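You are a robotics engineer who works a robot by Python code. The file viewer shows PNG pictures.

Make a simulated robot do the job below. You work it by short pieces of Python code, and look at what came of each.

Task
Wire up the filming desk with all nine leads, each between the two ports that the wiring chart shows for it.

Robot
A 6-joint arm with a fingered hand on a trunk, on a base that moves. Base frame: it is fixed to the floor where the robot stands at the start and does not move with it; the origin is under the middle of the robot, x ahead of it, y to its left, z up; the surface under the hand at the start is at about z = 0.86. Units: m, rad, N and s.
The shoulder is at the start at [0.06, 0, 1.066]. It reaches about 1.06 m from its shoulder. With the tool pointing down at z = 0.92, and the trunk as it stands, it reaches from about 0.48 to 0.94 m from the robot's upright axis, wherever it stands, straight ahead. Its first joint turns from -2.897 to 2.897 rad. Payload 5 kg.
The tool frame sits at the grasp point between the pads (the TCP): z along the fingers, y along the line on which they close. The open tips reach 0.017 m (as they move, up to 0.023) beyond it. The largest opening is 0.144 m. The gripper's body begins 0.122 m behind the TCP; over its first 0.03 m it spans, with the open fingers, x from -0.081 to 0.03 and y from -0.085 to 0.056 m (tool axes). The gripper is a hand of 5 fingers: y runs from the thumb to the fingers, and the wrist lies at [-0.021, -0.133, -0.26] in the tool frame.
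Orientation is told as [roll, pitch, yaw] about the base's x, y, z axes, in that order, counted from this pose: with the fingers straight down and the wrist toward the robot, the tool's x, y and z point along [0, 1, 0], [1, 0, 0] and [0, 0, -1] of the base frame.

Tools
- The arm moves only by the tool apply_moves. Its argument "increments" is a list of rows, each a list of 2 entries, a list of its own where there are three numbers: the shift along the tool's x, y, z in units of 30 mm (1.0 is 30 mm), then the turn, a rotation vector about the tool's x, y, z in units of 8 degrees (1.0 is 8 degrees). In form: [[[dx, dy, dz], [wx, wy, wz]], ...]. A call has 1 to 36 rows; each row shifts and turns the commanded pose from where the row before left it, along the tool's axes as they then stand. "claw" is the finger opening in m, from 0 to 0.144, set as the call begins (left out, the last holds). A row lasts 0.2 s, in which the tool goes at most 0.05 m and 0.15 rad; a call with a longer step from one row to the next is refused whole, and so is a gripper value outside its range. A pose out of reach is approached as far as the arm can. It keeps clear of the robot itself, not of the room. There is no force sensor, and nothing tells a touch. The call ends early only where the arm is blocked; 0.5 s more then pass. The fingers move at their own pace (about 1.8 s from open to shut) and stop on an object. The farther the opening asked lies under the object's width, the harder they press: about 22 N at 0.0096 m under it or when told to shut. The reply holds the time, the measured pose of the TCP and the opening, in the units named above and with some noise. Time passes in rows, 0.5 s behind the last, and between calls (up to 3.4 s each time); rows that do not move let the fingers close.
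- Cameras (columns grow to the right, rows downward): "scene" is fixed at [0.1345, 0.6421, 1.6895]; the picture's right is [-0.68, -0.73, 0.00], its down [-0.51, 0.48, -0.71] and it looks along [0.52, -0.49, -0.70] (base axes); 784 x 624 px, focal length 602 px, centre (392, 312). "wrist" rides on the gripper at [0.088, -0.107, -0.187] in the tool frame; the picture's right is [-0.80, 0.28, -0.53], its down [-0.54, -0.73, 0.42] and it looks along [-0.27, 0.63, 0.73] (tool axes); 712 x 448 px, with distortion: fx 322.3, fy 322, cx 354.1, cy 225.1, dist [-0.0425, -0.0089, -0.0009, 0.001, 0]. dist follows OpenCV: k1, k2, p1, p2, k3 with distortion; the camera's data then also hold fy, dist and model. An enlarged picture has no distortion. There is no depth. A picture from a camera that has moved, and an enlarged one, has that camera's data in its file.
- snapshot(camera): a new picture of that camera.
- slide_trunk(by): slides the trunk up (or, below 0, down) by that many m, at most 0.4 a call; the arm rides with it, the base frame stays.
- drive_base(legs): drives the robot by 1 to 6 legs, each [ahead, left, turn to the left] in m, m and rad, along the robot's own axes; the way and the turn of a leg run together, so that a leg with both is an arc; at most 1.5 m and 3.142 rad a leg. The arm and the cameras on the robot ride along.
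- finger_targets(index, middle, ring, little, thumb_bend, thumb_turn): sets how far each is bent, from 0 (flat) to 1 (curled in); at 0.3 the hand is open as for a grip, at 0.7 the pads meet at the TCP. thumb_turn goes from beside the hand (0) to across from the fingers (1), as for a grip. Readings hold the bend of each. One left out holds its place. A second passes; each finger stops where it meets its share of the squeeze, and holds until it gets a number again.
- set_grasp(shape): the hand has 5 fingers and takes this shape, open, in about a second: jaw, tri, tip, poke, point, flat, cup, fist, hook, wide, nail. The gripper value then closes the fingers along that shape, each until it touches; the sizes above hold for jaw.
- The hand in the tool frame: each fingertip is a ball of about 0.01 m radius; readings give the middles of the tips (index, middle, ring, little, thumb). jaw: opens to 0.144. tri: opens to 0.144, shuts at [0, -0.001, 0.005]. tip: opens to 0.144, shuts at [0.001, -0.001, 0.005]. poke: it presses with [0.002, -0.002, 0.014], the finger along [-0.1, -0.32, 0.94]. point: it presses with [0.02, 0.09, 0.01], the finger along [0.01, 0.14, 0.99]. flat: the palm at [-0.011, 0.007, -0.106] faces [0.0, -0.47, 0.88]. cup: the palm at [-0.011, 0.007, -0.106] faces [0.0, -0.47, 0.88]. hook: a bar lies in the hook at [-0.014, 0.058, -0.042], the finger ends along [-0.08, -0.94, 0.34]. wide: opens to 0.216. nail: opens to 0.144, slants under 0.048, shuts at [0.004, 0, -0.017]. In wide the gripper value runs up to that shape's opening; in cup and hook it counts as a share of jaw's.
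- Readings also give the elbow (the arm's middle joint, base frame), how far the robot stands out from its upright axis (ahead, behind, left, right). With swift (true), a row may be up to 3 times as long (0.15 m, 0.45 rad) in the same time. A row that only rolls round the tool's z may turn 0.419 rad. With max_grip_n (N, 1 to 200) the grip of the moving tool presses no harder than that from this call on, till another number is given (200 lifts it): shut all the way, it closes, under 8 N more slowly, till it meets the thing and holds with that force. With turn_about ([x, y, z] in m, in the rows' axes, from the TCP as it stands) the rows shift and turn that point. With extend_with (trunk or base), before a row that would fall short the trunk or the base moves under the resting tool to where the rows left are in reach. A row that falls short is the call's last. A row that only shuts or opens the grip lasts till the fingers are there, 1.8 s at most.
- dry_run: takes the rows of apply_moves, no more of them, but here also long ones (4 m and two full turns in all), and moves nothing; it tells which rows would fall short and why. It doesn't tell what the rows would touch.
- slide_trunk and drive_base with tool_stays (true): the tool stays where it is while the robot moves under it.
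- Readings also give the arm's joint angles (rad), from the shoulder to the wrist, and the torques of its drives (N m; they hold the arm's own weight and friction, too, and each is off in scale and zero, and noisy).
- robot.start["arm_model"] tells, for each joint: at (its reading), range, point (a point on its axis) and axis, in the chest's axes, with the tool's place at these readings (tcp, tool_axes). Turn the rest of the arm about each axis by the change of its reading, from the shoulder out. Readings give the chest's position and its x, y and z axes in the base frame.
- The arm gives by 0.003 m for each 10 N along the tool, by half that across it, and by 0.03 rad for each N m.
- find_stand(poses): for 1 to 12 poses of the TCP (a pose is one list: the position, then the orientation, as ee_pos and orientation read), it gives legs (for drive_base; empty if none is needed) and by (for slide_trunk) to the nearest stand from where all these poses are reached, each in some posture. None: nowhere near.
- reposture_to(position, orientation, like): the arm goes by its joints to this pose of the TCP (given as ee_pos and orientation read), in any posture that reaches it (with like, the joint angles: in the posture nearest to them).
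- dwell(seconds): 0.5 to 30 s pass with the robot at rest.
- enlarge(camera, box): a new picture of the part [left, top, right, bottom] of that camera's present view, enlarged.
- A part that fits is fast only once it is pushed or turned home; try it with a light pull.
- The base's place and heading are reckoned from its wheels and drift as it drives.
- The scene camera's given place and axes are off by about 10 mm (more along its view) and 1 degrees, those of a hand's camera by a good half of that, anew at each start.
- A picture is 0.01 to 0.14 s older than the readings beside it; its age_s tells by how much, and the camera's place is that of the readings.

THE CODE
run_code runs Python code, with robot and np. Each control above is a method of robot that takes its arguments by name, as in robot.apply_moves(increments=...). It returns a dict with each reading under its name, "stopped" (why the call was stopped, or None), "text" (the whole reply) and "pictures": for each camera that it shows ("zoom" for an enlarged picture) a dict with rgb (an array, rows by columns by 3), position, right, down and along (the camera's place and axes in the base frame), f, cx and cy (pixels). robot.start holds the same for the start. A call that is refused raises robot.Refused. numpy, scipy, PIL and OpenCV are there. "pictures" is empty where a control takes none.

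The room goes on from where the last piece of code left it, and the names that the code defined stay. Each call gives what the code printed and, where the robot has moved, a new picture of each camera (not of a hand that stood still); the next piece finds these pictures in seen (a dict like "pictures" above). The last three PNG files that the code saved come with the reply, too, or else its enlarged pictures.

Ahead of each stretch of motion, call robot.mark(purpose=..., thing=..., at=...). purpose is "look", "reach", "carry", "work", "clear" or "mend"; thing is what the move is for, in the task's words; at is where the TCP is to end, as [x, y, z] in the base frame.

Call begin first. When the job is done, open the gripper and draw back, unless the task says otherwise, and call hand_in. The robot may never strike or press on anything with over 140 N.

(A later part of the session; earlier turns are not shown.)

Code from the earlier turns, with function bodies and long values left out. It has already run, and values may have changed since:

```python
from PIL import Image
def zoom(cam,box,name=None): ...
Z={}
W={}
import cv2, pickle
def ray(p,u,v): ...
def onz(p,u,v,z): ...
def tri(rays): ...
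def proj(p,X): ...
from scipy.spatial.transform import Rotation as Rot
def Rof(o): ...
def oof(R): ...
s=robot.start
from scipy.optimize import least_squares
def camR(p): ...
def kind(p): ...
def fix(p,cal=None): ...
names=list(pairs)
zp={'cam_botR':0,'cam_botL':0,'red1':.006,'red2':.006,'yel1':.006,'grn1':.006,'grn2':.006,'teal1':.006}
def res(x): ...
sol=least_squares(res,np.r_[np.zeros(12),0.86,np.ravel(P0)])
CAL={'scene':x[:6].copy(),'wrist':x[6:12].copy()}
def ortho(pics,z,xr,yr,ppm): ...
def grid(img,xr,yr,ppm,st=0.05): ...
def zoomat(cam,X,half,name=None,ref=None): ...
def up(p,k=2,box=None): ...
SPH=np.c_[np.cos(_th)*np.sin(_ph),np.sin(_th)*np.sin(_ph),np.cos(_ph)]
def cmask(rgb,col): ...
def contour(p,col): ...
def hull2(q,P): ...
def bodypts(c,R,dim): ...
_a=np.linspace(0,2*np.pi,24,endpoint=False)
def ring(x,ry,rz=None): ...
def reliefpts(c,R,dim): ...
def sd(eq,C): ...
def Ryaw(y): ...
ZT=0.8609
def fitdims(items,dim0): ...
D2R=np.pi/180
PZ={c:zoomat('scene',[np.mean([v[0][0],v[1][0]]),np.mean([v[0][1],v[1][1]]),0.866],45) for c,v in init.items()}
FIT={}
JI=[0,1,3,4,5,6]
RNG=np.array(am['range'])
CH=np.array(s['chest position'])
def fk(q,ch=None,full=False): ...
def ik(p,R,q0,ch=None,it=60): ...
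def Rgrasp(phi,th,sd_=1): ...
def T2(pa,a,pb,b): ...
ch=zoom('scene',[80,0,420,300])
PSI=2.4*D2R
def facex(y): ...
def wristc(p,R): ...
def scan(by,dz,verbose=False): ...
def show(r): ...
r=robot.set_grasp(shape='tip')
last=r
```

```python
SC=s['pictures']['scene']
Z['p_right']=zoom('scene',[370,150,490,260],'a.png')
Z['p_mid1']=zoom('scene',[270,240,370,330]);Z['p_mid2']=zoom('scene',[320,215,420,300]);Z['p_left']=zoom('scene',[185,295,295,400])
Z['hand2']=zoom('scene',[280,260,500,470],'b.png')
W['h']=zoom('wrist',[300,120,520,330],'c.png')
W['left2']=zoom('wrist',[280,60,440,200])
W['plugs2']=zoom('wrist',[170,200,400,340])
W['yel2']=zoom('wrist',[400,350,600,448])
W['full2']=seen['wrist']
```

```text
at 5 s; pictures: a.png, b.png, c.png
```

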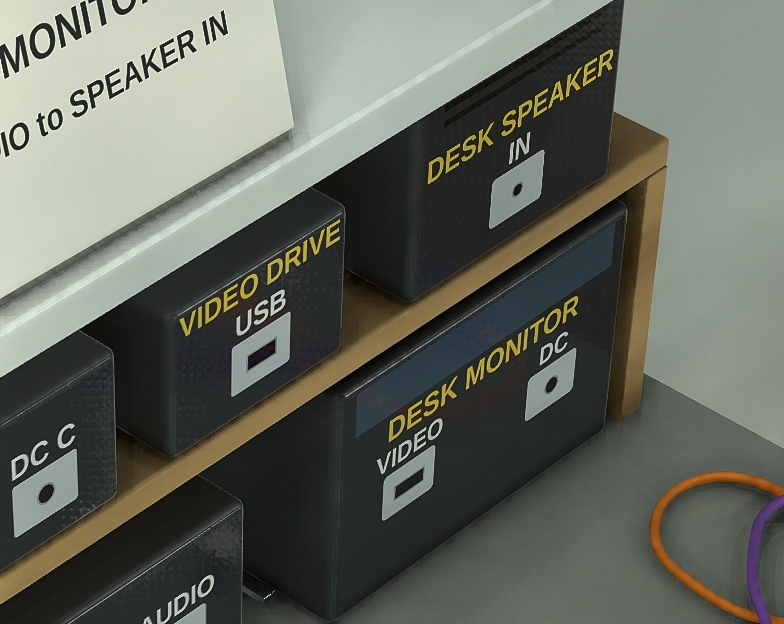

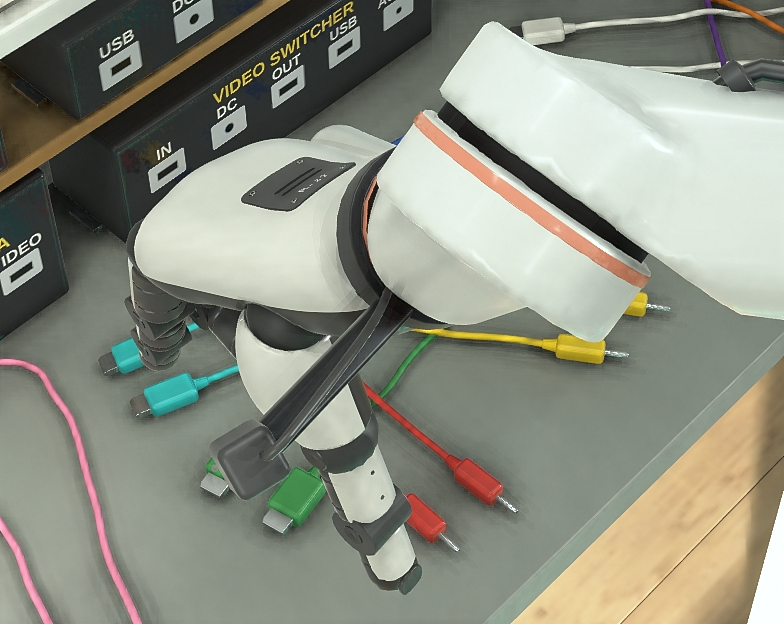

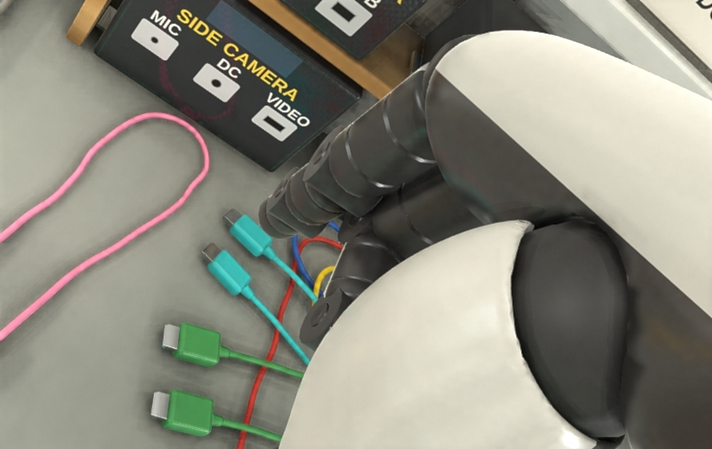

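```python
def onface(p,u,v):
    o,d=ray(fix(p),u,v);n=np.array([np.cos(PSI),np.sin(PSI),0]);return o+d*((np.array([0.7410,0.4531,0])-o)@n)/(d@n)
PORT={k:X.copy() for k,X in zip(names,sol.x[13:].reshape(-1,3)) if k not in zp}
PORT['hub_b']=onface(Z['hub'],337,254);PORT['hub_c']=onface(Z['hub'],429,195)
for k,uv in {'drv_usb':(261,354),'spk_in':(517,189),'mon_vid':(409,482),'mon_dc':(551,384)}.items(): PORT[k]=onface(Z['p_right'],*uv)
def portplane(k,du,dv): 
    return PORT[k]+du*np.array([np.sin(PSI),-np.cos(PSI),0])+dv*np.array([0,0,1.])
def detect_port(p,k,rad=0.006,dbg=None):
    q=fix(p);n=80;ppm=4000.
    g=(np.arange(2*n+1)-n)/ppm
    DU,DV=np.meshgrid(g,-g);P=PORT[k]+DU[...,None]*np.array([np.sin(PSI),-np.cos(PSI),0])+DV[...,None]*np.array([0,0,1.])
    if (PORT[k]-q['position'])@q['along']<0.02: return None
    uv=proj(q,P.reshape(-1,3)).reshape(2,*DU.shape).astype(np.float32)
    h,w=p['rgb'].shape[:2];c=uv[:,n,n]
    if not(8<c[0]<w-8 and 8<c[1]<h-8): return None
    im=cv2.remap(p['rgb'],uv[0]-0.5,uv[1]-0.5,cv2.INTER_LINEAR);gr=im.mean(2)
    hi=np.percentile(gr,85);lo=np.percentile(gr,10)
    if hi-lo<50: return None
    m=(gr<lo+0.4*(hi-lo)).astype(np.uint8)
    nl,lab,st,cen=cv2.connectedComponentsWithStats(m,connectivity=4)
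    rect=any(t in k for t in('usb','vid','sw_in','sw_out'));best=None
    for i in range(1,nl):
        x0,y0,ww,hh,ar=st[i]
        if x0==0 or y0==0 or x0+ww==2*n+1 or y0+hh==2*n+1: continue
        ok=(40<ww<80 and 13<hh<36 and ar>0.75*ww*hh) if rect else (11<ww<34 and 11<hh<34 and ar>0.6*ww*hh)
        dd=np.linalg.norm(cen[i]-n)/ppm
        if ok and dd<rad and (best is None or dd<best[0]): best=(dd,cen[i],ww,hh)
    if dbg is not None: dbg.append(im)
    if best is None: return None
    X=portplane(k,(best[1][0]-n)/ppm,-(best[1][1]-n)/ppm)
    return proj(q,X),X,best[2]/ppm,best[3]/ppm
OBS=[]  # (name,pic(without rgb),uv,sigma_px,epoch)
def slim(p): return {a:b for a,b in p.items() if a!='rgb'}
def addports(p,ep,ks=None,rad=0.006,v=True):
    for k in ks or PORT:
        o=detect_port(p,k,rad)
        if o is not None:
            sig=max(0.5,0.00012*p['f']/np.linalg.norm(PORT[k]-p['position']))
            OBS.append((k,slim(p),o[0],sig,ep))
            if v: print(k,(1000*(o[1]-PORT[k])).round(1),round(o[2]*1000,1),round(o[3]*1000,1),end=' | ')
    if v: print()
for n_ in('p_right','p_mid1','p_mid2','p_left'): addports(Z[n_],1)
for n_ in('a','b'): addports(W[n_],0)
addports(W['left2'],1,rad=0.01)
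DIM={'hdmi':(.028,.0208,.012,.003),'usb':(.028,.016,.012,.003),'jack':(.028,.0122,.0125,.003),'dc':(.028,.013,.0132,.003)}
TYP={'green':'hdmi','blue':'hdmi','teal':'usb','white':'usb','red':'jack','yellow':'jack','pink':'dc','purple':'dc','orange':'dc'}
def fitflat(pics,col,v0,ths=(0.005,0.003,0.0015,0.0008),z=None):
    dm=DIM[TYP[col]];data=[(fix(p),contour(p,col)) for p in pics];x=np.array(v0,float);z=ZT+dm[2]/2 if z is None else z
    for th in ths:
        c=np.r_[x[:2],z];sel=[]
        for q,C in data:
            k=q['f']/((c-q['position'])@q['along'])
            d=sd(hull2(q,bodypts(c,Ryaw(x[2]),dm))[1],C)/k;d2=sd(hull2(q,reliefpts(c,Ryaw(x[2]),dm))[1],C)/k
            S=C[(np.abs(d)<th)&(d2>0.001)];sel.append((S[::max(1,len(S)//150)],k))
        f=lambda x:np.concatenate([(sd(hull2(q,bodypts(np.r_[x[:2],z],Ryaw(x[2]),dm))[1],S)+0.5)/k*1000 for (q,_),(S,k) in zip(data,sel)])
        so=least_squares(f,x,loss='cauchy',f_scale=0.25 if th<0.002 else 1,x_scale=[.001,.001,.05]);x=so.x
    return x,np.median(np.abs(so.fun)),len(so.fun)
PL={}
for col,i,pics in [('green',0,[(PZ['green'],1),(W['c'],0),(W['h'],1)]),('green',1,[(PZ['green'],1),(W['c'],0),(W['h'],1)]),('teal',1,[(PZ['teal'],1),(W['c'],0),(W['h'],1)]),
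   ('red',0,[(PZ['red'],1),(W['c'],0)]),('red',1,[(PZ['red'],1),(W['c'],0)]),('blue',1,[(PZ['blue'],1),(W['c'],0)]),
   ('pink',0,[(PZ['pink'],1),(W['plugs2'],1)]),('pink',1,[(PZ['pink'],1),(W['plugs2'],1)]),('yellow',0,[(PZ['yellow'],1),(W['c'],0),(W['yel2'],1)]),('yellow',1,[(PZ['yellow'],1),(W['yel2'],1)])]:
    for p,ep in pics:
        v,e,n_=fitflat([p],col,FIT[col][i][0]);print(col,i,kind(p),ep,v,round(e,2),n_)
        c=np.r_[v[:2],ZT+DIM[TYP[col]][2]/2];PL[col+str(i)]=c
        if e<0.25: OBS.append((col+str(i),slim(p),proj(fix(p),c),0.0003*p['f']/np.linalg.norm(c-p['position']),ep))
```

```text
hub_c [ 0.  -0.4 -0.5] 7.0 6.8 | drv_usb [ 0.  -0.3 -0.5] 13.5 6.0 | spk_in [ 0.  -0.4 -0.5] 5.0 4.8 | mon_vid [ 0.  -0.2 -0.8] 15.5 6.0 | mon_dc [ 0.  -0.3 -0.5] 6.8 6.8 | 
hub_usb [ 0.  -0.4 -0.8] 13.5 6.0 | hub_a [ 0.  -0.3 -0.1] 6.8 6.5 | sw_in [ 0.  -0.5 -0.7] 15.5 5.8 | sw_dc [ 0.  -0.3 -0.5] 7.0 6.8 | sw_out [ 0.  -0.6 -0.5] 15.5 6.0 | hub_b [ 0.  -0.2 -0.7] 6.8 6.8 | 
hub_a [ 0.  -0.2 -0.1] 6.5 6.5 | sw_out [ 0.  -0.4 -0.5] 15.5 6.0 | sw_usb [ 0.  -0.5 -0.5] 13.8 6.0 | sw_aud [ 0.  -0.3 -0.2] 4.8 4.5 | hub_b [ 0.  -0.  -0.7] 6.8 6.8 | hub_c [ 0.  -0.3 -0.5] 6.8 6.8 | 
rec_out [ 0.  -0.3 -0.5] 4.8 4.5 | rec_usb [ 0.  -0.2 -0.8] 13.5 6.0 | cam_mic [ 0.  -0.4 -0.7] 4.8 4.8 | cam_dc [ 0.  -0.2 -1.1] 6.8 6.5 | cam_vid [ 0.  -0.4 -0.9] 15.5 6.0 | 
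rec_out [-0.   0.  -0.3] 4.8 4.5 | rec_usb [-0.   0.3 -0.8] 13.5 5.8 | cam_mic [ 0.  -0.4 -0.1] 4.5 4.5 | cam_dc [-0.   0.1 -0.7] 6.5 6.2 | cam_vid [ 0.  -0.1 -0.6] 15.5 5.5 | hub_usb [-0.   0.1 -1. ] 13.5 5.8 | hub_a [ 0.  -0.2 -0.6] 6.8 6.5 | 
rec_usb [-0.   0.3 -0.9] 13.0 5.2 | cam_vid [ 0.  -0.1 -0.6] 15.5 5.5 | hub_usb [-0.  0. -1.] 13.8 5.8 | hub_a [ 0.  -0.2 -0.6] 6.8 6.5 | sw_in [ 0.  -0.7 -0.9] 15.2 5.5 | sw_dc [ 0.  -0.5 -0.8] 6.5 6.2 | sw_out [ 0.  -0.7 -1. ] 15.5 5.2 | sw_usb [ 0.  -0.8 -1.2] 13.2 5.5 | sw_aud [ 0.  -0.8 -1.1] 4.2 4.0 | 
rec_out [ 0.  -0.1  0.1] 4.8 4.2 | rec_usb [ 0.  -0.  -0.3] 13.5 5.8 | cam_mic [-0.   0.  -0.2] 4.8 4.2 | cam_dc [-0.   0.3 -0.6] 6.8 6.5 | cam_vid [-0.   0.1 -0.6] 15.5 5.8 | 
green 0 scene 1 [0.5835 0.3336 1.8591] 0.09 151
green 0 wrist 0 [0.5845 0.3319 1.8479] 0.15 56
green 0 wrist 1 [0.5844 0.3311 1.8436] 0.18 63
green 1 scene 1 [0.5429 0.3238 1.8336] 0.08 157
green 1 wrist 0 [0.5439 0.3222 1.8224] 0.18 65
green 1 wrist 1 [0.5439 0.3217 1.8328] 0.16 69
teal 1 scene 1 [0.6421 0.3304 1.2754] 0.14 172
teal 1 wrist 0 [0.6423 0.3295 1.281 ] 0.22 74
teal 1 wrist 1 [0.6415 0.3308 1.2777] 0.14 81
red 0 scene 1 [0.4874 0.2843 3.1442] 0.13 282
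red 0 wrist 0 [0.4875 0.284  3.1496] 0.28 93
red 1 scene 1 [ 0.4825  0.2466 -3.0871] 0.16 289
red 1 wrist 0 [ 0.4828  0.2464 -3.0762] 0.27 94
blue 1 scene 1 [ 0.6541  0.0821 -1.5797] 0.06 157
blue 1 wrist 0 [ 0.6533  0.0824 -1.5713] 0.18 67
pink 0 scene 1 [0.5161 0.4817 2.8445] 0.09 183
pink 0 wrist 1 [0.5163 0.4816 2.8267] 0.26 176
pink 1 scene 1 [0.5045 0.4436 2.8443] 0.06 177
pink 1 wrist 1 [0.5046 0.4439 2.826 ] 0.31 165
yellow 0 scene 1 [ 0.5052  0.14   -2.5002] 0.11 171
yellow 0 wrist 0 [ 0.5048  0.1401 -2.4808] 0.43 96
yellow 0 wrist 1 [ 0.5046  0.1428 -2.5091] 0.11 192
yellow 1 scene 1 [ 0.5116  0.0962 -2.534 ] 0.12 167
yellow 1 wrist 1 [ 0.5108  0.0993 -2.5457] 0.11 188
at 5 s; pictures: none, as the robot has not moved
```

```python
DEV={'rec':['rec_out','rec_usb'],'cam':['cam_mic','cam_dc','cam_vid'],'hub':['hub_usb','hub_a','hub_b','hub_c'],'sw':['sw_in','sw_dc','sw_out','sw_usb','sw_aud'],'drv':['drv_usb'],'spk':['spk_in'],'mon':['mon_vid','mon_dc']}
LOW=DEV['cam']+DEV['sw']+DEV['mon']
EPO={0:np.zeros(3),1:np.zeros(3)};CUR=1
def camfix(p,ep,cal,epo,shot=None):
    q=fix(p,cal)
    if kind(p)=='wrist':
        e=epo[ep];Rz=Ryaw(e[2]);c0=np.array([0,0.15,0.])
        q['position']=Rz@(q['position']-c0)+c0+[e[0],e[1],0]
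        for k in('right','down','along'): q[k]=Rz@q[k]
        if shot is not None:
            Rs=Rot.from_rotvec(shot[3:]).as_matrix();q['position']=q['position']+shot[:3]
            for k in('right','down','along'): q[k]=Rs@q[k]
    return q
def bundle(v=True):
    global PSI,ZT,FX0
    pk=list(PORT);lk=sorted({o[0] for o in OBS if o[0] not in PORT})
    shots=sorted({tuple(np.round(o[1]['position'],5)) for o in OBS if kind(o[1])=='wrist'})
    eps=[e for e in EPO if e!=CUR]
    x0=np.r_[CAL['scene'],CAL['wrist'],PSI,facex(0.2),ZT,0.904,1.003,np.ravel([PORT[k] for k in pk]),np.ravel([PL[k][:2] for k in lk]),np.ravel([EPO[e] for e in eps]),np.zeros(6*len(shots))]
    i1=17+3*len(pk);i2=i1+2*len(lk);i3=i2+3*len(eps)
    groups={}
    for o in OBS: groups.setdefault((tuple(np.round(o[1]['position'],5)),o[1]['f'],o[1]['cx'],o[4]),[]).append(o)
    def un(x):
        cal={'scene':x[:6],'wrist':x[6:12]};P=dict(zip(pk,x[17:i1].reshape(-1,3)))
        for k,xy in zip(lk,x[i1:i2].reshape(-1,2)): P[k]=np.r_[xy,x[14]+DIM[TYP[k.rstrip('0123456789')]][2]/2]
        epo=dict(zip(eps,x[i2:i3].reshape(-1,3)));epo[CUR]=np.zeros(3)
        return cal,P,epo,dict(zip(shots,x[i3:].reshape(-1,6)))
    def f(x,split=False):
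        cal,P,epo,sh=un(x);r=[]
        for g,os_ in groups.items():
            q=camfix(os_[0][1],g[3],cal,epo,sh.get(g[0]))
            r.append(((proj(q,np.array([P[o[0]] for o in os_])).T-np.array([o[2] for o in os_]))/np.array([o[3] for o in os_])[:,None]).ravel())
        if split: return r
        r.append(np.r_[x[:3]/0.012,x[3:6]/0.02,x[6:9]/0.004,x[9:12]/0.008,(x[14]-0.86)/0.005])
        r.append([(P[k][0]-x[13]-(0.2-P[k][1])*np.tan(x[12]))/0.0002 for k in pk])
        r.append([(P[k][2]-(x[15] if k in LOW else x[16]))/0.0002 for k in pk])
        r.append(np.ravel([epo[e]/[0.004,0.004,0.006] for e in eps]))
        r.append(np.ravel([sh[k]/np.array([.0003]*3+[.001]*3) for k in shots]))
        return np.concatenate(r)
    so=least_squares(f,x0,x_scale=0.001,loss='soft_l1',f_scale=2);x=so.x;cal,P,epo,sh=un(x)
    CAL.update({k:v_.copy() for k,v_ in cal.items()});EPO.update(epo);PSI=x[12];FX0=x[13];ZT=x[14]
    for k in pk: PORT[k]=P[k].copy()
    for k in lk: PL[k]=P[k].copy()
    cov=np.sqrt(np.diag(np.linalg.inv(so.jac.T@so.jac)))
    if v:
        print('cost',so.cost,len(so.fun),'scene',x[:6],'wrist',x[6:12],'+-',cov[6:12]);print('psi',PSI/D2R,'fx0,zt,zl,zu',x[13:17],'+-',cov[13:17],epo)
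    return so
FX0=0.7410+(0.4531-0.2)*np.tan(PSI)
def facex(y): return FX0+(0.2-y)*np.tan(PSI)
so=bundle()
for k in PORT: print(k,PORT[k])
```

```text
cost 32.253791300525165 188 scene [ 0.0059  0.0126 -0.0062 -0.0274  0.001   0.0059] wrist [ 0.0011 -0.001   0.0006 -0.0019 -0.0005 -0.0012] +- [0.0037 0.0038 0.0035 0.0049 0.0041 0.0055]
psi 2.6248918339801524 fx0,zt,zl,zu [0.7523 0.8598 0.9053 1.0058] +- [0.0048 0.0035 0.0035 0.0033] {0: array([ 0.0002, -0.0012,  0.0026]), 1: array([0., 0., 0.])}
rec_out [0.7417 0.4322 1.0057]
rec_usb [0.7442 0.3764 1.0057]
cam_mic [0.7407 0.4538 0.9053]
cam_dc [0.743  0.4041 0.9053]
cam_vid [0.7453 0.3543 0.9053]
hub_usb [0.7493 0.2659 1.0058]
hub_a [0.7518 0.2122 1.0058]
sw_in [0.7503 0.2448 0.9053]
sw_dc [0.7525 0.195  0.9053]
sw_out [0.7548 0.1452 0.9053]
sw_usb [0.7571 0.0954 0.9053]
sw_aud [0.7594 0.0456 0.9053]
hub_b [0.7542 0.1584 1.0058]
hub_c [0.7567 0.1046 1.0058]
drv_usb [0.7612 0.0058 1.0058]
spk_in [ 0.7672 -0.1239  1.0058]
mon_vid [ 0.7649 -0.0742  0.9053]
mon_dc [ 0.7685 -0.154   0.9053]
at 5 s; pictures: none, as the robot has not moved
```

```python
def pose(r): return np.array(r['ee_pos']),Rof(r['orientation'])
p_,R_=pose(last)
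def toolray(pic,u,v,pr=None):
    p_,R_=pr or pose(last);o,d=ray(fix(pic),u,v);return R_.T@(o-p_),R_.T@d
def onx(r,x): o,d=r;return o+d*(x-o[0])/d[0]
W['h2']=zoom('wrist',[350,180,450,300],'a.png')
Z['cam']=zoom('scene',[315,350,415,470],'b.png')
for n_,uv,x in(('midDIP',(318,318),-0.002),('midPIP',(345,228),-0.003),('idxPIP',(322,160),0.018),('idxDIP',(283,195),0.014)):
    print(n_,onx(toolray(W['h'],*uv),x))
o=R_.T@(fix(seen['wrist'])['position']-p_);print(o)
# camera body centre seen from two scene views
r1=toolray(Z['hand'],406,205,pose(s));r2=toolray(Z['hand2'],249,459);print(tri([r1,r2]))
for r_ in(r1,r2): print(onx(r_,0.091))
```

```text
midDIP [-0.002   0.0088 -0.0372]
midPIP [-0.003   0.0468 -0.0378]
idxPIP [ 0.018   0.0563 -0.0476]
idxDIP [ 0.014   0.0621 -0.018 ]
[ 0.0887 -0.1066 -0.1871]
(array([ 0.0914, -0.1183, -0.2062]), [np.float64(0.0009560998003513202), np.float64(0.0009560998003512726)])
[ 0.091  -0.1169 -0.2058]
[ 0.091  -0.1191 -0.2057]
at 5 s; pictures: a.png, b.png
```

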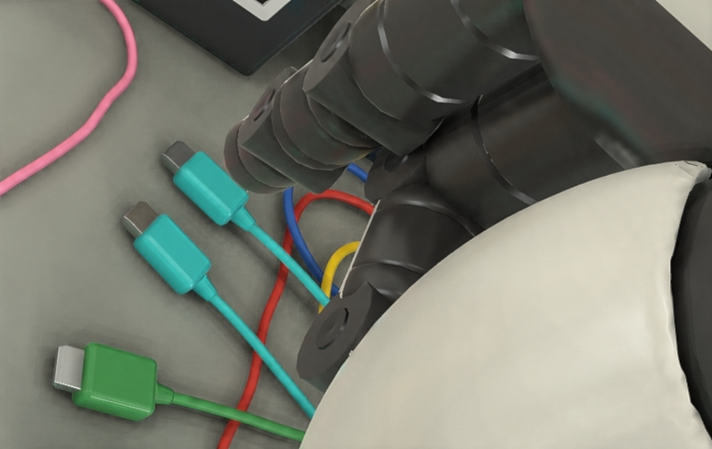

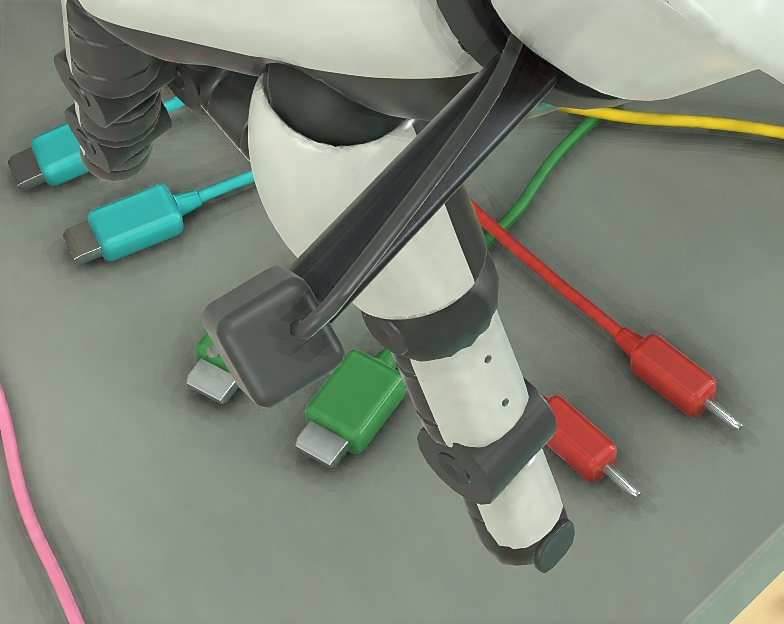

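```python
from scipy.interpolate import PchipInterpolator
PIN=np.array([0,-0.001,0.005])
TH=38.
class St: pass
S=St();S.last=last;S.p,S.R=pose(last);S.hist=[]
def G(P,phi,th=TH,sd_=1,roll=0):
    "way point: pinch point, plug heading, tilt"
    return np.r_[P,phi,th,sd_,roll]
def wp2pose(w):
    R=Rgrasp(w[3]*D2R,w[4]*D2R,w[5]);R=Rot.from_rotvec(w[6]*D2R*np.array([np.cos(w[3]*D2R),np.sin(w[3]*D2R),0])).as_matrix()@R
    return w[:3]-R@PIN,R
def pose2wp(p,R,sd_=1,near=90):
    y=R[:,1];phi=np.arctan2(sd_*y[0],-sd_*y[1])/D2R;phi+=360*round((near-phi)/360)
    def f(x): return Rot.from_matrix(wp2pose(G([0,0,0],x[0],x[1],sd_,x[2]))[1]@R.T).as_rotvec()
    x=least_squares(f,[phi,20,0]).x
    return G(p+R@PIN,x[0],x[1],sd_,x[2])
S.w=pose2wp(S.p,S.R)
def plan(wps,v=0.03,w=0.125,ease=True,nmin=2):
    Wp=np.array([S.w]+list(wps));P=[wp2pose(a) for a in Wp]
    seg=[max(np.linalg.norm(P[i+1][0]-P[i][0])/v,np.linalg.norm(Wp[i+1][[3,4,6]]-Wp[i][[3,4,6]])*D2R/w,1e-3) for i in range(len(P)-1)]
    T=np.r_[0,np.cumsum(seg)];sp=PchipInterpolator(T,Wp,axis=0)
    tt=np.linspace(0,T[-1],200);PP=[wp2pose(a) for a in sp(tt)]
    ds=[max(np.linalg.norm(PP[i+1][0]-PP[i][0])/v,Rot.from_matrix(PP[i][1].T@PP[i+1][1]).magnitude()/w,1e-6) for i in range(199)]
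    A=np.r_[0,np.cumsum(ds)];n=max(nmin,int(np.ceil(A[-1]+(1.7 if ease and A[-1]>1.5 else 0))))
    wt=np.ones(n)
    if ease and n>=4: wt[0]=0.5;wt[-1]=0.25;wt[-2]=0.65
    u=np.cumsum(wt)/wt.sum()*A[-1]
    return [a for a in sp(np.interp(u,A,tt))]
def rows_of(path):
    p,R=S.p,S.R;rows=[]
    for a in path:
        p2,R2=wp2pose(a);rows.append([(R.T@(p2-p)/0.03).tolist(),(Rot.from_matrix(R.T@R2).as_rotvec()/(8*D2R)).tolist()]);p,R=p2,R2
    return rows
HS=[((0,0.02,0.005),.010),((0,-0.022,0.004),.0105),((0.003,0.034,-0.02),.014),((0.006,0.047,-0.047),.015),((0.012,0.042,-0.088),.017),((0,-0.04,-0.03),.018),((0.002,-0.05,-0.07),.02),((0.005,-0.045,-0.11),.028),((0,-0.05,-0.16),.033),
((-0.015,0.046,-0.038),.014),((-0.014,0.009,-0.037),.014),((-0.037,0.04,-0.046),.014),((-0.036,0.004,-0.048),.014),((-0.058,0.025,-0.06),.014),((-0.055,-0.003,-0.058),.014),((-0.064,0.03,-0.095),.018),((-0.03,0.042,-0.09),.017),((-0.06,-0.03,-0.15),.025),
((0.0914,-0.118,-0.206),.018),((-0.021,-0.085,-0.197),.04)]
HP=np.array([h[0] for h in HS]);HR=np.array([h[1] for h in HS])
def boxd(P,lo,hi): return np.linalg.norm(np.maximum(0,np.maximum(lo-P,P-hi)),axis=1)
def clear(P,r):
    d=(facex(P[:,1])-P[:,0])*np.cos(PSI);Q=np.c_[d,P[:,1],P[:,2]]
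    rack=boxd(Q,np.array([-1,-0.225,0]),np.array([0.002,0.503,1.07]))
    shelf=boxd(Q,np.array([-1,-0.23,1.10]),np.array([0.044,0.507,1.119]))
    chart=np.where((Q[:,2]>1.11),(Q[:,0]-0.034+(Q[:,2]-1.12)*0.236)*0.973,1)
    return np.c_[rack,shelf,chart,P[:,2]-ZT]-r[:,None]
def check(path,v=True):
    q=np.array(S.last['joint angles']);ch=np.array(S.last['chest position']);best=np.full(4,9.);who=[None]*4;lim=9;q6=9;dq=0;err=0
    for i,a in enumerate(path):
        p,R=wp2pose(a);q2,e=ik(p,R,q,ch);dq=max(dq,np.abs(q2-q).max());q=q2;err=max(err,e)
        lim=min(lim,(q-RNG[:,0])[JI].min(),(RNG[:,1]-q)[JI].min());q6=min(q6,abs(q[5]))
        _,_,pts,axs=fk(q,ch,True);wc=pts[5];a6=axs[5];e1=np.cross(a6,[0,0,1.]);e1/=np.linalg.norm(e1);e2=np.cross(a6,e1)
        cyl=np.vstack([wc+t*a6+0.04*(np.cos(b)*e1+np.sin(b)*e2) for t in(-0.07,-0.03,0.025) for b in np.linspace(0,6.28,12,endpoint=False)])
        P=np.vstack([p+HP@R.T,cyl]);c=clear(P,np.r_[HR,np.full(len(cyl),0.01)]);c[:2,3]=9
        for j in range(4):
            if c[:,j].min()<best[j]: best[j]=c[:,j].min();who[j]=(i,int(c[:,j].argmin()))
    if v: print('rows',len(path),'clear rack/shelf/chart/table',best.round(3),who,'lim %.2f q6 %.2f dq %.2f err %.4f'%(lim,q6,dq,err),q[JI].round(2))
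    return best,lim,q6,dq,err
def upd(r):
    S.last=r;S.hist.append({k:v for k,v in r.items() if k not in('pictures','text')})
def run(path,claw=None,grip=None,pre=0,post=0,v=True):
    path=[S.w]*pre+list(path)+([path[-1]]*post if len(path) else [])
    for i in range(0,len(path),36):
        ch=path[i:i+36];kw={}
        if i==0 and claw is not None: kw['claw']=float(claw)
        if i==0 and grip is not None: kw['max_grip_n']=grip
        r=robot.apply_moves(increments=rows_of(ch),**kw);upd(r)
        S.w=np.array(ch[-1]);S.p,S.R=wp2pose(S.w);p,R=pose(r)
        if v: print('t',r['t'],'stop',r['stopped'],'err mm',((p-S.p)*1000).round(1),'mrad',(Rot.from_matrix(R@S.R.T).as_rotvec()*1000).round(0),'w',r['gripper_width'],'tq',r['joint torques'])
        if r['stopped']: print(r['text']);resync();break
    return r
def resync(near=None,sd_=None):
    S.p,S.R=pose(S.last);S.w=pose2wp(S.p,S.R,sd_ or S.w[5],S.w[3] if near is None else near)
def go(wps,claw=None,grip=None,v=0.03,w=0.125,pre=0,post=0,ease=True,nmin=2,force=False):
    path=plan(wps,v,w,ease,nmin);b,lim,q6,dq,err=check(path)
    if not force and (b[:3].min()<0.002 or b[3]<-0.002 or lim<0 or err>0.002): raise RuntimeError('unsafe path')
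    return run(path,claw,grip,pre,post)
def xh(phi): return np.array([np.cos(phi*D2R),np.sin(phi*D2R),0])
def UP(h): return np.array([0,0,h])
def mark(pu,th,w): robot.mark(purpose=pu,thing=th,at=[round(float(a),4) for a in wp2pose(w)[0]])
_,_,pts,axs=fk(np.array(last['joint angles']),np.array(last['chest position']),True);print(pts[5],axs[5])
im=Z['hand2']['rgb'].copy();q=fix(Z['hand2']);wc=pts[5];a6=axs[5];e1=np.cross(a6,[0,0,1.]);e1/=np.linalg.norm(e1);e2=np.cross(a6,e1)
for t,c in((-0.08,(255,0,0)),(-0.03,(0,255,0)),(0.035,(0,0,255))):
    cv2.polylines(im,[proj(q,np.array([wc+t*a6+0.05*(np.cos(b)*e1+np.sin(b)*e2) for b in np.linspace(0,6.28,30)])).T.astype(np.int32)],True,c,1)
for h,r_ in zip(HP,HR):
    X=S.p+S.R@h;cv2.circle(im,tuple(proj(q,X).astype(int)),int(r_*q['f']/np.linalg.norm(X-q['position'])),(255,255,0),1)
Image.fromarray(im).save('a.png')
v,_,_=fitflat([PZ['red']],'red',FIT['red'][1][0]);print(v,S.w)
phi=v[2]/D2R%360;gp=np.r_[v[:2],ZT+0.0105]-0.003*xh(phi)
for th in(15,25,38):
    path=plan([G(gp+UP(0.04),phi,th),G(gp,phi,th)]);check(path)
print(robot.dry_run(increments=rows_of(path)))
```

```text
[0.3624 0.3561 1.2831] [ 0.0167  0.7891 -0.6141]
[ 0.485   0.2466 -3.0866] [ 0.4954  0.3769  1.0175 89.7708  0.      1.      0.    ]
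rows 17 clear rack/shelf/chart/table [0.121 0.071 0.077 0.021] [(16, 44), (16, 44), (16, 44), (16, 2)] lim 0.63 q6 1.01 dq 0.28 err 0.0000 [ 0.05  0.27  1.71  0.04  1.83 -2.31]
rows 18 clear rack/shelf/chart/table [0.074 0.029 0.037 0.02 ] [(17, 44), (16, 44), (15, 44), (17, 2)] lim 0.63 q6 1.01 dq 0.28 err 0.0000 [ 0.04  0.4   1.58 -0.07  2.03 -2.3 ]
rows 18 clear rack/shelf/chart/table [ 0.022 -0.01  -0.009  0.012] [(17, 44), (14, 44), (14, 44), (17, 13)] lim 0.41 q6 1.00 dq 0.30 err 0.0000 [ 0.04  0.57  1.42 -0.23  2.3  -2.33]
{'stopped': None, 'text': 'every row is in reach\nfingertips at the last pose, as now bent (base frame): [[0.483, 0.323, 0.87], [0.538, 0.245, 0.913], [0.563, 0.24, 0.909], [0.582, 0.239, 0.905], [0.494, 0.164, 0.872]]', 'every row is in reach': '', 'fingertips at the last pose, as now bent (base frame)': [[0.483, 0.323, 0.87], [0.538, 0.245, 0.913], [0.563, 0.24, 0.909], [0.582, 0.239, 0.905], [0.494, 0.164, 0.872]], 'pictures': {}}
at 5 s; pictures: scene, wrist, a.png
```

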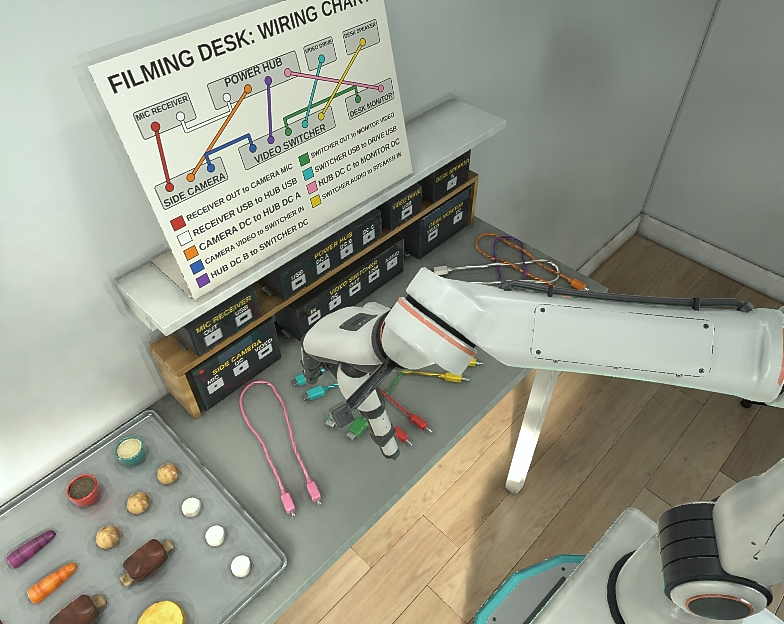

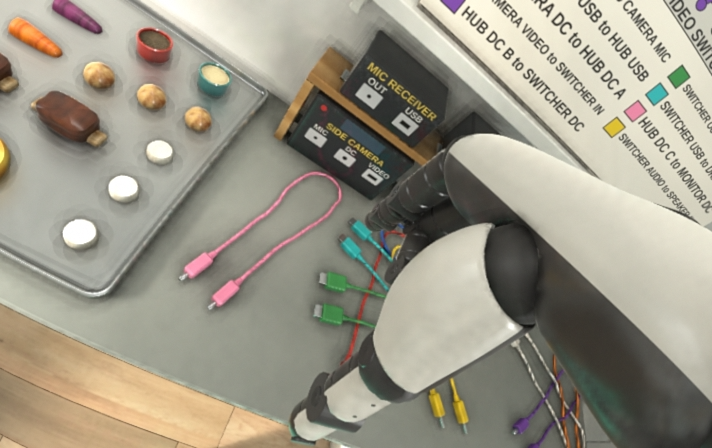

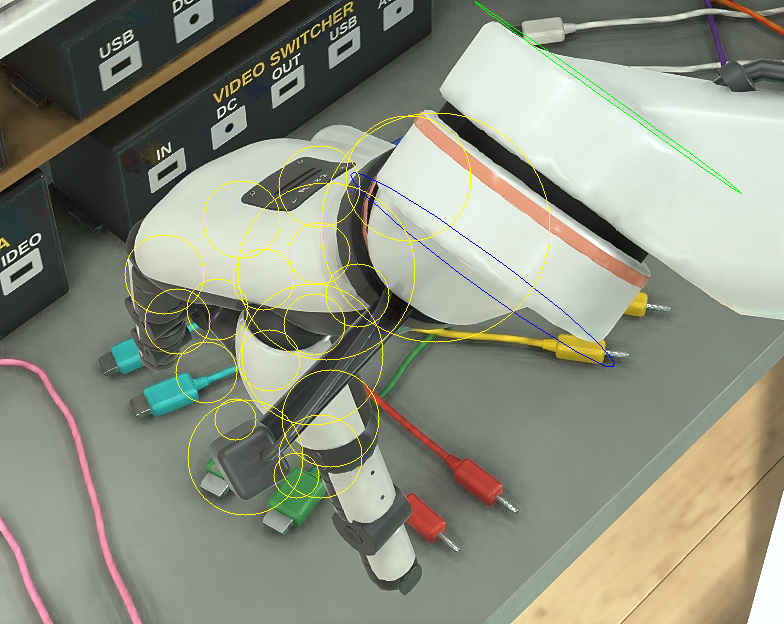

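```python
_b=np.linspace(0,6.28,16,endpoint=False)
def armpts(q,ch):
    _,_,pts,axs=fk(q,ch,True);wc=pts[5];a6=axs[5];e1=np.cross(a6,[0,0,1.]);e1/=np.linalg.norm(e1);e2=np.cross(a6,e1)
    c=np.vstack([wc+t*a6+r*(np.cos(_b)[:,None]*e1+np.sin(_b)[:,None]*e2) for t,r in((-0.023,.039),(0.028,.039),(0.052,.025))])
    fa=np.array([wc-axs[4]*t for t in(0.08,0.14,0.2,0.28)])
    return np.vstack([c,fa]),np.r_[np.full(len(c),0.01),[0.055]*4]
def check(path,v=True):
    q=np.array(S.last['joint angles']);ch=np.array(S.last['chest position']);best=np.full(4,9.);who=[None]*4;lim=9;q6=9;dq=0;err=0
    for i,a in enumerate(path):
        p,R=wp2pose(a);q2,e=ik(p,R,q,ch);dq=max(dq,np.abs(q2-q).max());q=q2;err=max(err,e)
        lim=min(lim,(q-RNG[:,0])[JI].min(),(RNG[:,1]-q)[JI].min());q6=min(q6,abs(q[5]))
        A,Ar=armpts(q,ch)
        P=np.vstack([p+HP@R.T,A]);c=clear(P,np.r_[HR,Ar]);c[:2,3]=9
        for j in range(4):
            if c[:,j].min()<best[j]: best[j]=c[:,j].min();who[j]=(i,int(c[:,j].argmin()))
    if v: print('rows',len(path),'clear rack/shelf/chart/table',best.round(3),who,'lim %.2f q6 %.2f dq %.2f err %.4f'%(lim,q6,dq,err),q[JI].round(2))
    return best,lim,q6,dq,err
for col in FIT:
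    for i in(0,1):
        v=FIT[col][i][0];phi=v[2]/D2R%360;gp=np.r_[v[:2],ZT+0.0105]-0.003*xh(phi)
        if col=='blue':continue
        print(col,i,round(phi),end=' ');check(plan([G(gp+UP(0.03),phi,30),G(gp,phi,38)]))
print('ins');
for k in('cam_mic','rec_out','spk_in'):
    check(plan([G(PORT[k]-0.08*xh(2.6),2.6),G(PORT[k]-0.017*xh(2.6)+UP(0.003),2.6)]))
```

```text
green 0 106 rows 9 clear rack/shelf/chart/table [0.082 0.087 0.146 0.012] [(8, 16), (3, 16), (6, 53), (8, 13)] lim 0.54 q6 0.81 dq 0.27 err 0.0000 [ 0.06  0.13  2.03  0.89  0.95 -1.13]
green 1 105 rows 8 clear rack/shelf/chart/table [0.124 0.117 0.191 0.012] [(7, 16), (2, 16), (5, 53), (7, 13)] lim 0.40 q6 0.80 dq 0.33 err 0.0000 [ 0.09  0.01  2.17  0.91  0.95 -1.16]
teal 0 77 rows 11 clear rack/shelf/chart/table [0.009 0.029 0.092 0.012] [(8, 3), (5, 4), (5, 8), (10, 13)] lim 0.54 q6 0.37 dq 0.47 err 0.0000 [-0.06  0.14  2.02  1.07  0.38 -0.58]
teal 1 73 rows 10 clear rack/shelf/chart/table [0.049 0.052 0.126 0.012] [(7, 3), (4, 4), (4, 8), (9, 13)] lim 0.41 q6 0.27 dq 0.54 err 0.0000 [-0.11  0.02  2.16  1.11  0.27 -0.5 ]
white 0 57 rows 21 clear rack/shelf/chart/table [0.013 0.015 0.069 0.012] [(17, 3), (13, 4), (15, 8), (20, 13)] lim 0.69 q6 0.63 dq 0.32 err 0.0000 [ 0.56  0.3   1.81  0.96  0.65 -0.77]
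white 1 54 rows 19 clear rack/shelf/chart/table [0.049 0.036 0.101 0.012] [(15, 3), (12, 4), (13, 8), (18, 13)] lim 0.58 q6 0.53 dq 0.40 err 0.0000 [ 0.53  0.16  1.99  1.05  0.55 -0.77]
red 0 180 rows 18 clear rack/shelf/chart/table [ 0.024 -0.004  0.013  0.012] [(17, 36), (16, 50), (15, 51), (17, 13)] lim 0.64 q6 1.01 dq 0.25 err 0.0000 [-0.01  0.55  1.44 -0.12  2.2  -2.19]
red 1 183 rows 18 clear rack/shelf/chart/table [ 0.024 -0.003  0.012  0.012] [(17, 51), (16, 50), (15, 51), (17, 13)] lim 0.57 q6 1.01 dq 0.26 err 0.0000 [ 0.04  0.56  1.43 -0.23  2.3  -2.33]
yellow 0 217 rows 22 clear rack/shelf/chart/table [-0.01  -0.01  -0.047  0.012] [(20, 36), (18, 52), (20, 33), (21, 13)] lim -0.56 q6 1.02 dq 0.28 err 0.0273 [ 0.01  0.74  1.14 -1.36  3.16 -3.54]
yellow 1 215 rows 22 clear rack/shelf/chart/table [-0.01  -0.01  -0.05   0.012] [(19, 66), (18, 52), (20, 34), (21, 13)] lim -0.56 q6 1.02 dq 0.28 err 0.0326 [ 0.08  0.77  1.09 -1.26  3.01 -3.45]
pink 0 163 rows 15 clear rack/shelf/chart/table [0.037 0.004 0.023 0.012] [(14, 36), (13, 51), (12, 36), (14, 13)] lim 0.70 q6 0.98 dq 0.21 err 0.0000 [-0.26  0.56  1.43  0.38  1.69 -1.57]
pink 1 163 rows 15 clear rack/shelf/chart/table [0.049 0.017 0.035 0.012] [(14, 36), (13, 51), (12, 36), (14, 13)] lim 0.69 q6 0.98 dq 0.22 err 0.0000 [-0.2   0.5   1.52  0.35  1.72 -1.64]
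purple 0 131 rows 19 clear rack/shelf/chart/table [0.112 0.106 0.123 0.012] [(18, 15), (12, 15), (16, 67), (18, 13)] lim 0.59 q6 1.02 dq 0.22 err 0.0000 [ 0.69  0.64  1.29  0.02  2.12 -2.  ]
purple 1 131 rows 19 clear rack/shelf/chart/table [0.142 0.129 0.147 0.012] [(18, 15), (12, 15), (2, 16), (18, 13)] lim 0.57 q6 1.03 dq 0.22 err 0.0000 [ 0.75  0.64  1.3  -0.05  2.17 -2.08]
orange 0 180 rows 23 clear rack/shelf/chart/table [0.076 0.046 0.039 0.012] [(22, 46), (21, 45), (20, 47), (22, 13)] lim -0.44 q6 1.03 dq 0.31 err 0.1508 [ 0.64  1.16  0.35 -1.25  3.06 -3.38]
orange 1 183 rows 24 clear rack/shelf/chart/table [0.096 0.063 0.05  0.012] [(23, 44), (23, 28), (21, 45), (23, 13)] lim -0.86 q6 1.03 dq 0.63 err 0.1632 [ 0.66  1.15  0.35 -1.66  3.37 -3.83]
ins
rows 19 clear rack/shelf/chart/table [0.005 0.051 0.024 0.047] [(18, 0), (18, 18), (18, 18), (15, 13)] lim 0.60 q6 1.17 dq 0.17 err 0.0000 [-0.73  0.62  1.24 -1.42  1.67  2.2 ]
rows 19 clear rack/shelf/chart/table [0.005 0.006 0.047 0.148] [(18, 0), (18, 4), (18, 18), (15, 13)] lim 0.68 q6 1.18 dq 0.15 err 0.0000 [-0.71  0.54  1.11 -1.46  1.82  1.96]
rows 24 clear rack/shelf/chart/table [0.005 0.006 0.047 0.148] [(23, 0), (23, 4), (23, 18), (20, 13)] lim 0.43 q6 0.68 dq 0.13 err 0.0000 [ 0.29  0.22  1.56 -0.92  0.79  1.67]
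at 5 s; pictures: none, as the robot has not moved
```

```python
check(plan([G(PORT['cam_mic']-0.08*xh(2.6),2.6,28),G(PORT['cam_mic']-0.017*xh(2.6)+UP(0.003),2.6,28)]))
v,_,_=fitflat([PZ['red']],'red',FIT['red'][1][0]);phi=v[2]/D2R%360;gp=np.r_[v[:2],ZT+0.0105]-0.003*xh(phi)
mark('reach','red lead',G(gp,phi,28))
r=go([G(gp+UP(0.06)+[-0.005,0.015,0],phi-15,20),G(gp+UP(0.025),phi,28)],claw=0.021)
print(r['text'])
```

```text
rows 18 clear rack/shelf/chart/table [ 0.005  0.035 -0.013  0.055] [(17, 1), (17, 8), (17, 18), (14, 2)] lim 0.66 q6 1.18 dq 0.17 err 0.0000 [-0.7   0.71  1.02 -1.37  1.85  1.89]
rows 16 clear rack/shelf/chart/table [0.065 0.016 0.023 0.045] [(15, 53), (15, 52), (15, 36), (15, 2)] lim 0.58 q6 0.99 dq 0.28 err 0.0000 [ 0.04  0.42  1.5  -0.14  2.15 -2.31]
t 9.2 stop None err mm [-1.3  0.2  1.2] mrad [ 3. -3. -2.] w 0.0201 tq [0.06, -24.44, 0.68, -14.25, 2.14, 2.13, -0.25]
t: 9.2
ee_pos: [0.489, 0.2481, 0.9009]
orientation: [0.486, -0.003, 1.624]
gripper_width: 0.0201
shape: tip
bend: [0.64, 0.93, 0.95, 0.96, 0.64, 1.0]
fingertips: [[0.0012, 0.0204, 0.0071], [-0.0126, -0.0047, -0.0657], [-0.0348, -0.0087, -0.0792], [-0.0514, -0.0123, -0.0868], [-0.0002, -0.0227, 0.0041]]
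joint angles: [0.042, 0.41, 0.0, 1.511, -0.14, 2.152, -2.313]
joint torques: [0.06, -24.44, 0.68, -14.25, 2.14, 2.13, -0.25]
elbow: [0.2355, 0.1357, 1.2248]
joints allow a turn about the tool's z of: [3.316, -0.349]
trunk travel left (down, up): [-0.325, 0.265]
robot x, y, heading: [-0.0036, 0.1432, -0.001]
stands out: [0.705, 0.319, 0.319, 0.319]
chest position: [0.002, 0.1477, 0.9157]
chest axes: [[1.0, -0.0021, -0.0011], [0.0021, 1.0, -0.0005], [0.0011, 0.0005, 1.0]]
at 9 s; pictures: scene, wrist
```

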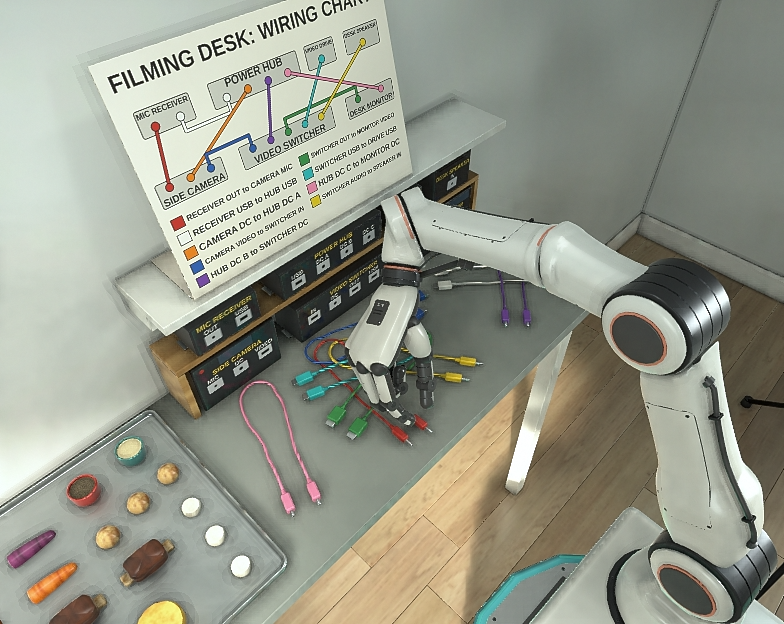

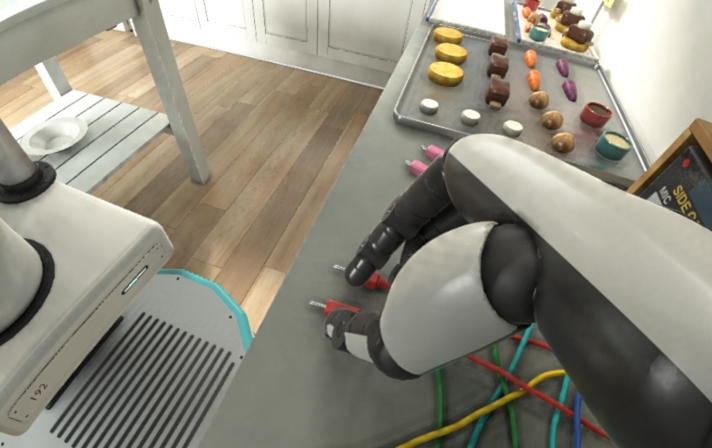

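```python
def clear(P,r):
    d=(facex(P[:,1])-P[:,0])*np.cos(PSI);Q=np.c_[d,P[:,1],P[:,2]]
    rack=boxd(Q,np.array([-1,-0.225,0]),np.array([0.002,0.503,1.07]))
    shelf=boxd(Q,np.array([-1,-0.23,1.10]),np.array([0.044,0.507,1.119]))
    chart=np.sqrt(np.maximum(0,(Q[:,0]-0.034+(np.maximum(Q[:,2],1.12)-1.12)*0.236)*0.973)**2+np.maximum(0,1.12-Q[:,2])**2+np.maximum(0,np.maximum(Q[:,1]-0.456,-0.03-Q[:,1]))**2)
    return np.c_[rack,shelf,chart,P[:,2]-ZT]-r[:,None]
def tipsw(r=None):
    r=r or S.last;p,R=pose(r);return p+np.array(r['fingertips'])@R.T
PINS={'hdmi':(.010,.014,.0045),'usb':(.012,.012,.0045),'jack':(.014,.0035,.0035),'dc':(.010,.0055,.0055)}
def pinpts(c,R,typ):
    l,w_,h=PINS[typ];L=DIM[typ][0]/2
    if typ in('jack','dc'): P=np.vstack([ring(L,w_/2),ring(L+l-0.0015,w_/2),ring(L+l,w_/2-0.001)])
    else: P=np.array([[x_,a*(w_/2-t),b*(h/2-t)] for x_,t in((L,0),(L+l-0.002,0),(L+l,0.001)) for a in(-1,1) for b in(-1,1)])
    return c+P@R.T
def draw(p,plugs=(),tips=True,ports=(),pts=(),k=1):
    im=p['rgb'].copy() if k==1 else up(p,k);q=fix(p)
    def pl(uv,c,closed=True): cv2.polylines(im,[((uv*k-0.5)*16).round().astype(np.int32)],closed,c,1,cv2.LINE_AA,4)
    for col,c,R in plugs:
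        t=TYP[col];pl(hull2(q,bodypts(c,R,DIM[t]))[0],(255,255,0));pl(hull2(q,pinpts(c,R,t))[0],(0,255,255));pl(hull2(q,reliefpts(c,R,DIM[t]))[0],(0,255,255))
    if tips:
        T=tipsw()
        for X,r_ in((T[0],0.0095),(T[4],0.0105)): pl(hull2(q,X+r_*SPH)[0],(255,0,255))
    for kk in ports:
        hw,hh={'vid':(.0077,.003),'_in':(.0077,.003),'out':(.0077,.003),'usb':(.0068,.003)}.get(kk[-3:],(0,0)) if kk not in('rec_out','spk_in') else (0,0)
        if hw: P=[portplane(kk,a*hw,b*hh) for a,b in((1,1),(1,-1),(-1,-1),(-1,1))]
        else:
            r_=0.0024 if kk in('rec_out','spk_in','cam_mic','sw_aud') else 0.0034;P=[portplane(kk,r_*np.cos(a),r_*np.sin(a)) for a in _a]
        pl(proj(q,np.array(P)).T,(0,255,0))
    for X in pts: cv2.drawMarker(im,tuple((proj(q,X)*k).astype(int)),(0,255,0),cv2.MARKER_CROSS,10)
    return im
def side(*ims,name='a.png'):
    h=max(i.shape[0] for i in ims)
    Image.fromarray(np.hstack([cv2.resize(i,None,fx=h/i.shape[0],fy=h/i.shape[0],interpolation=cv2.INTER_CUBIC)[:h] for i in ims])).save(name)
def wref():
    p,R=pose(S.last);w0=s['pictures']['wrist'];p0,R0_=pose(s);M=R@R0_.T
    return dict(w0,position=p+M@(w0['position']-p0),right=M@w0['right'],down=M@w0['down'],along=M@w0['along'],dist=None)
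def wz(X,half=60): return zoomat('wrist',X,half,ref=dict(wref(),dist=s['pictures']['wrist']['dist']))
def sz(X,half=50): return zoomat('scene',X,half)
def flat(col,v): return (col,np.r_[v[:2],ZT+DIM[TYP[col]][2]/2],Ryaw(v[2]))
a=wz(gp+UP(0.01));b=sz(gp+UP(0.02))
v0,_,_=fitflat([PZ['red']],'red',FIT['red'][0][0])
Image.fromarray(draw(a,[flat('red',v),flat('red',v0)],k=2)).save('a.png')
Image.fromarray(draw(b,[flat('red',v),flat('red',v0)])).save('b.png')
W['r2']=a
W['far3']=zoom('wrist',[390,0,712,200],'c.png')
```

```text
at 9 s; pictures: a.png, b.png, c.png
```

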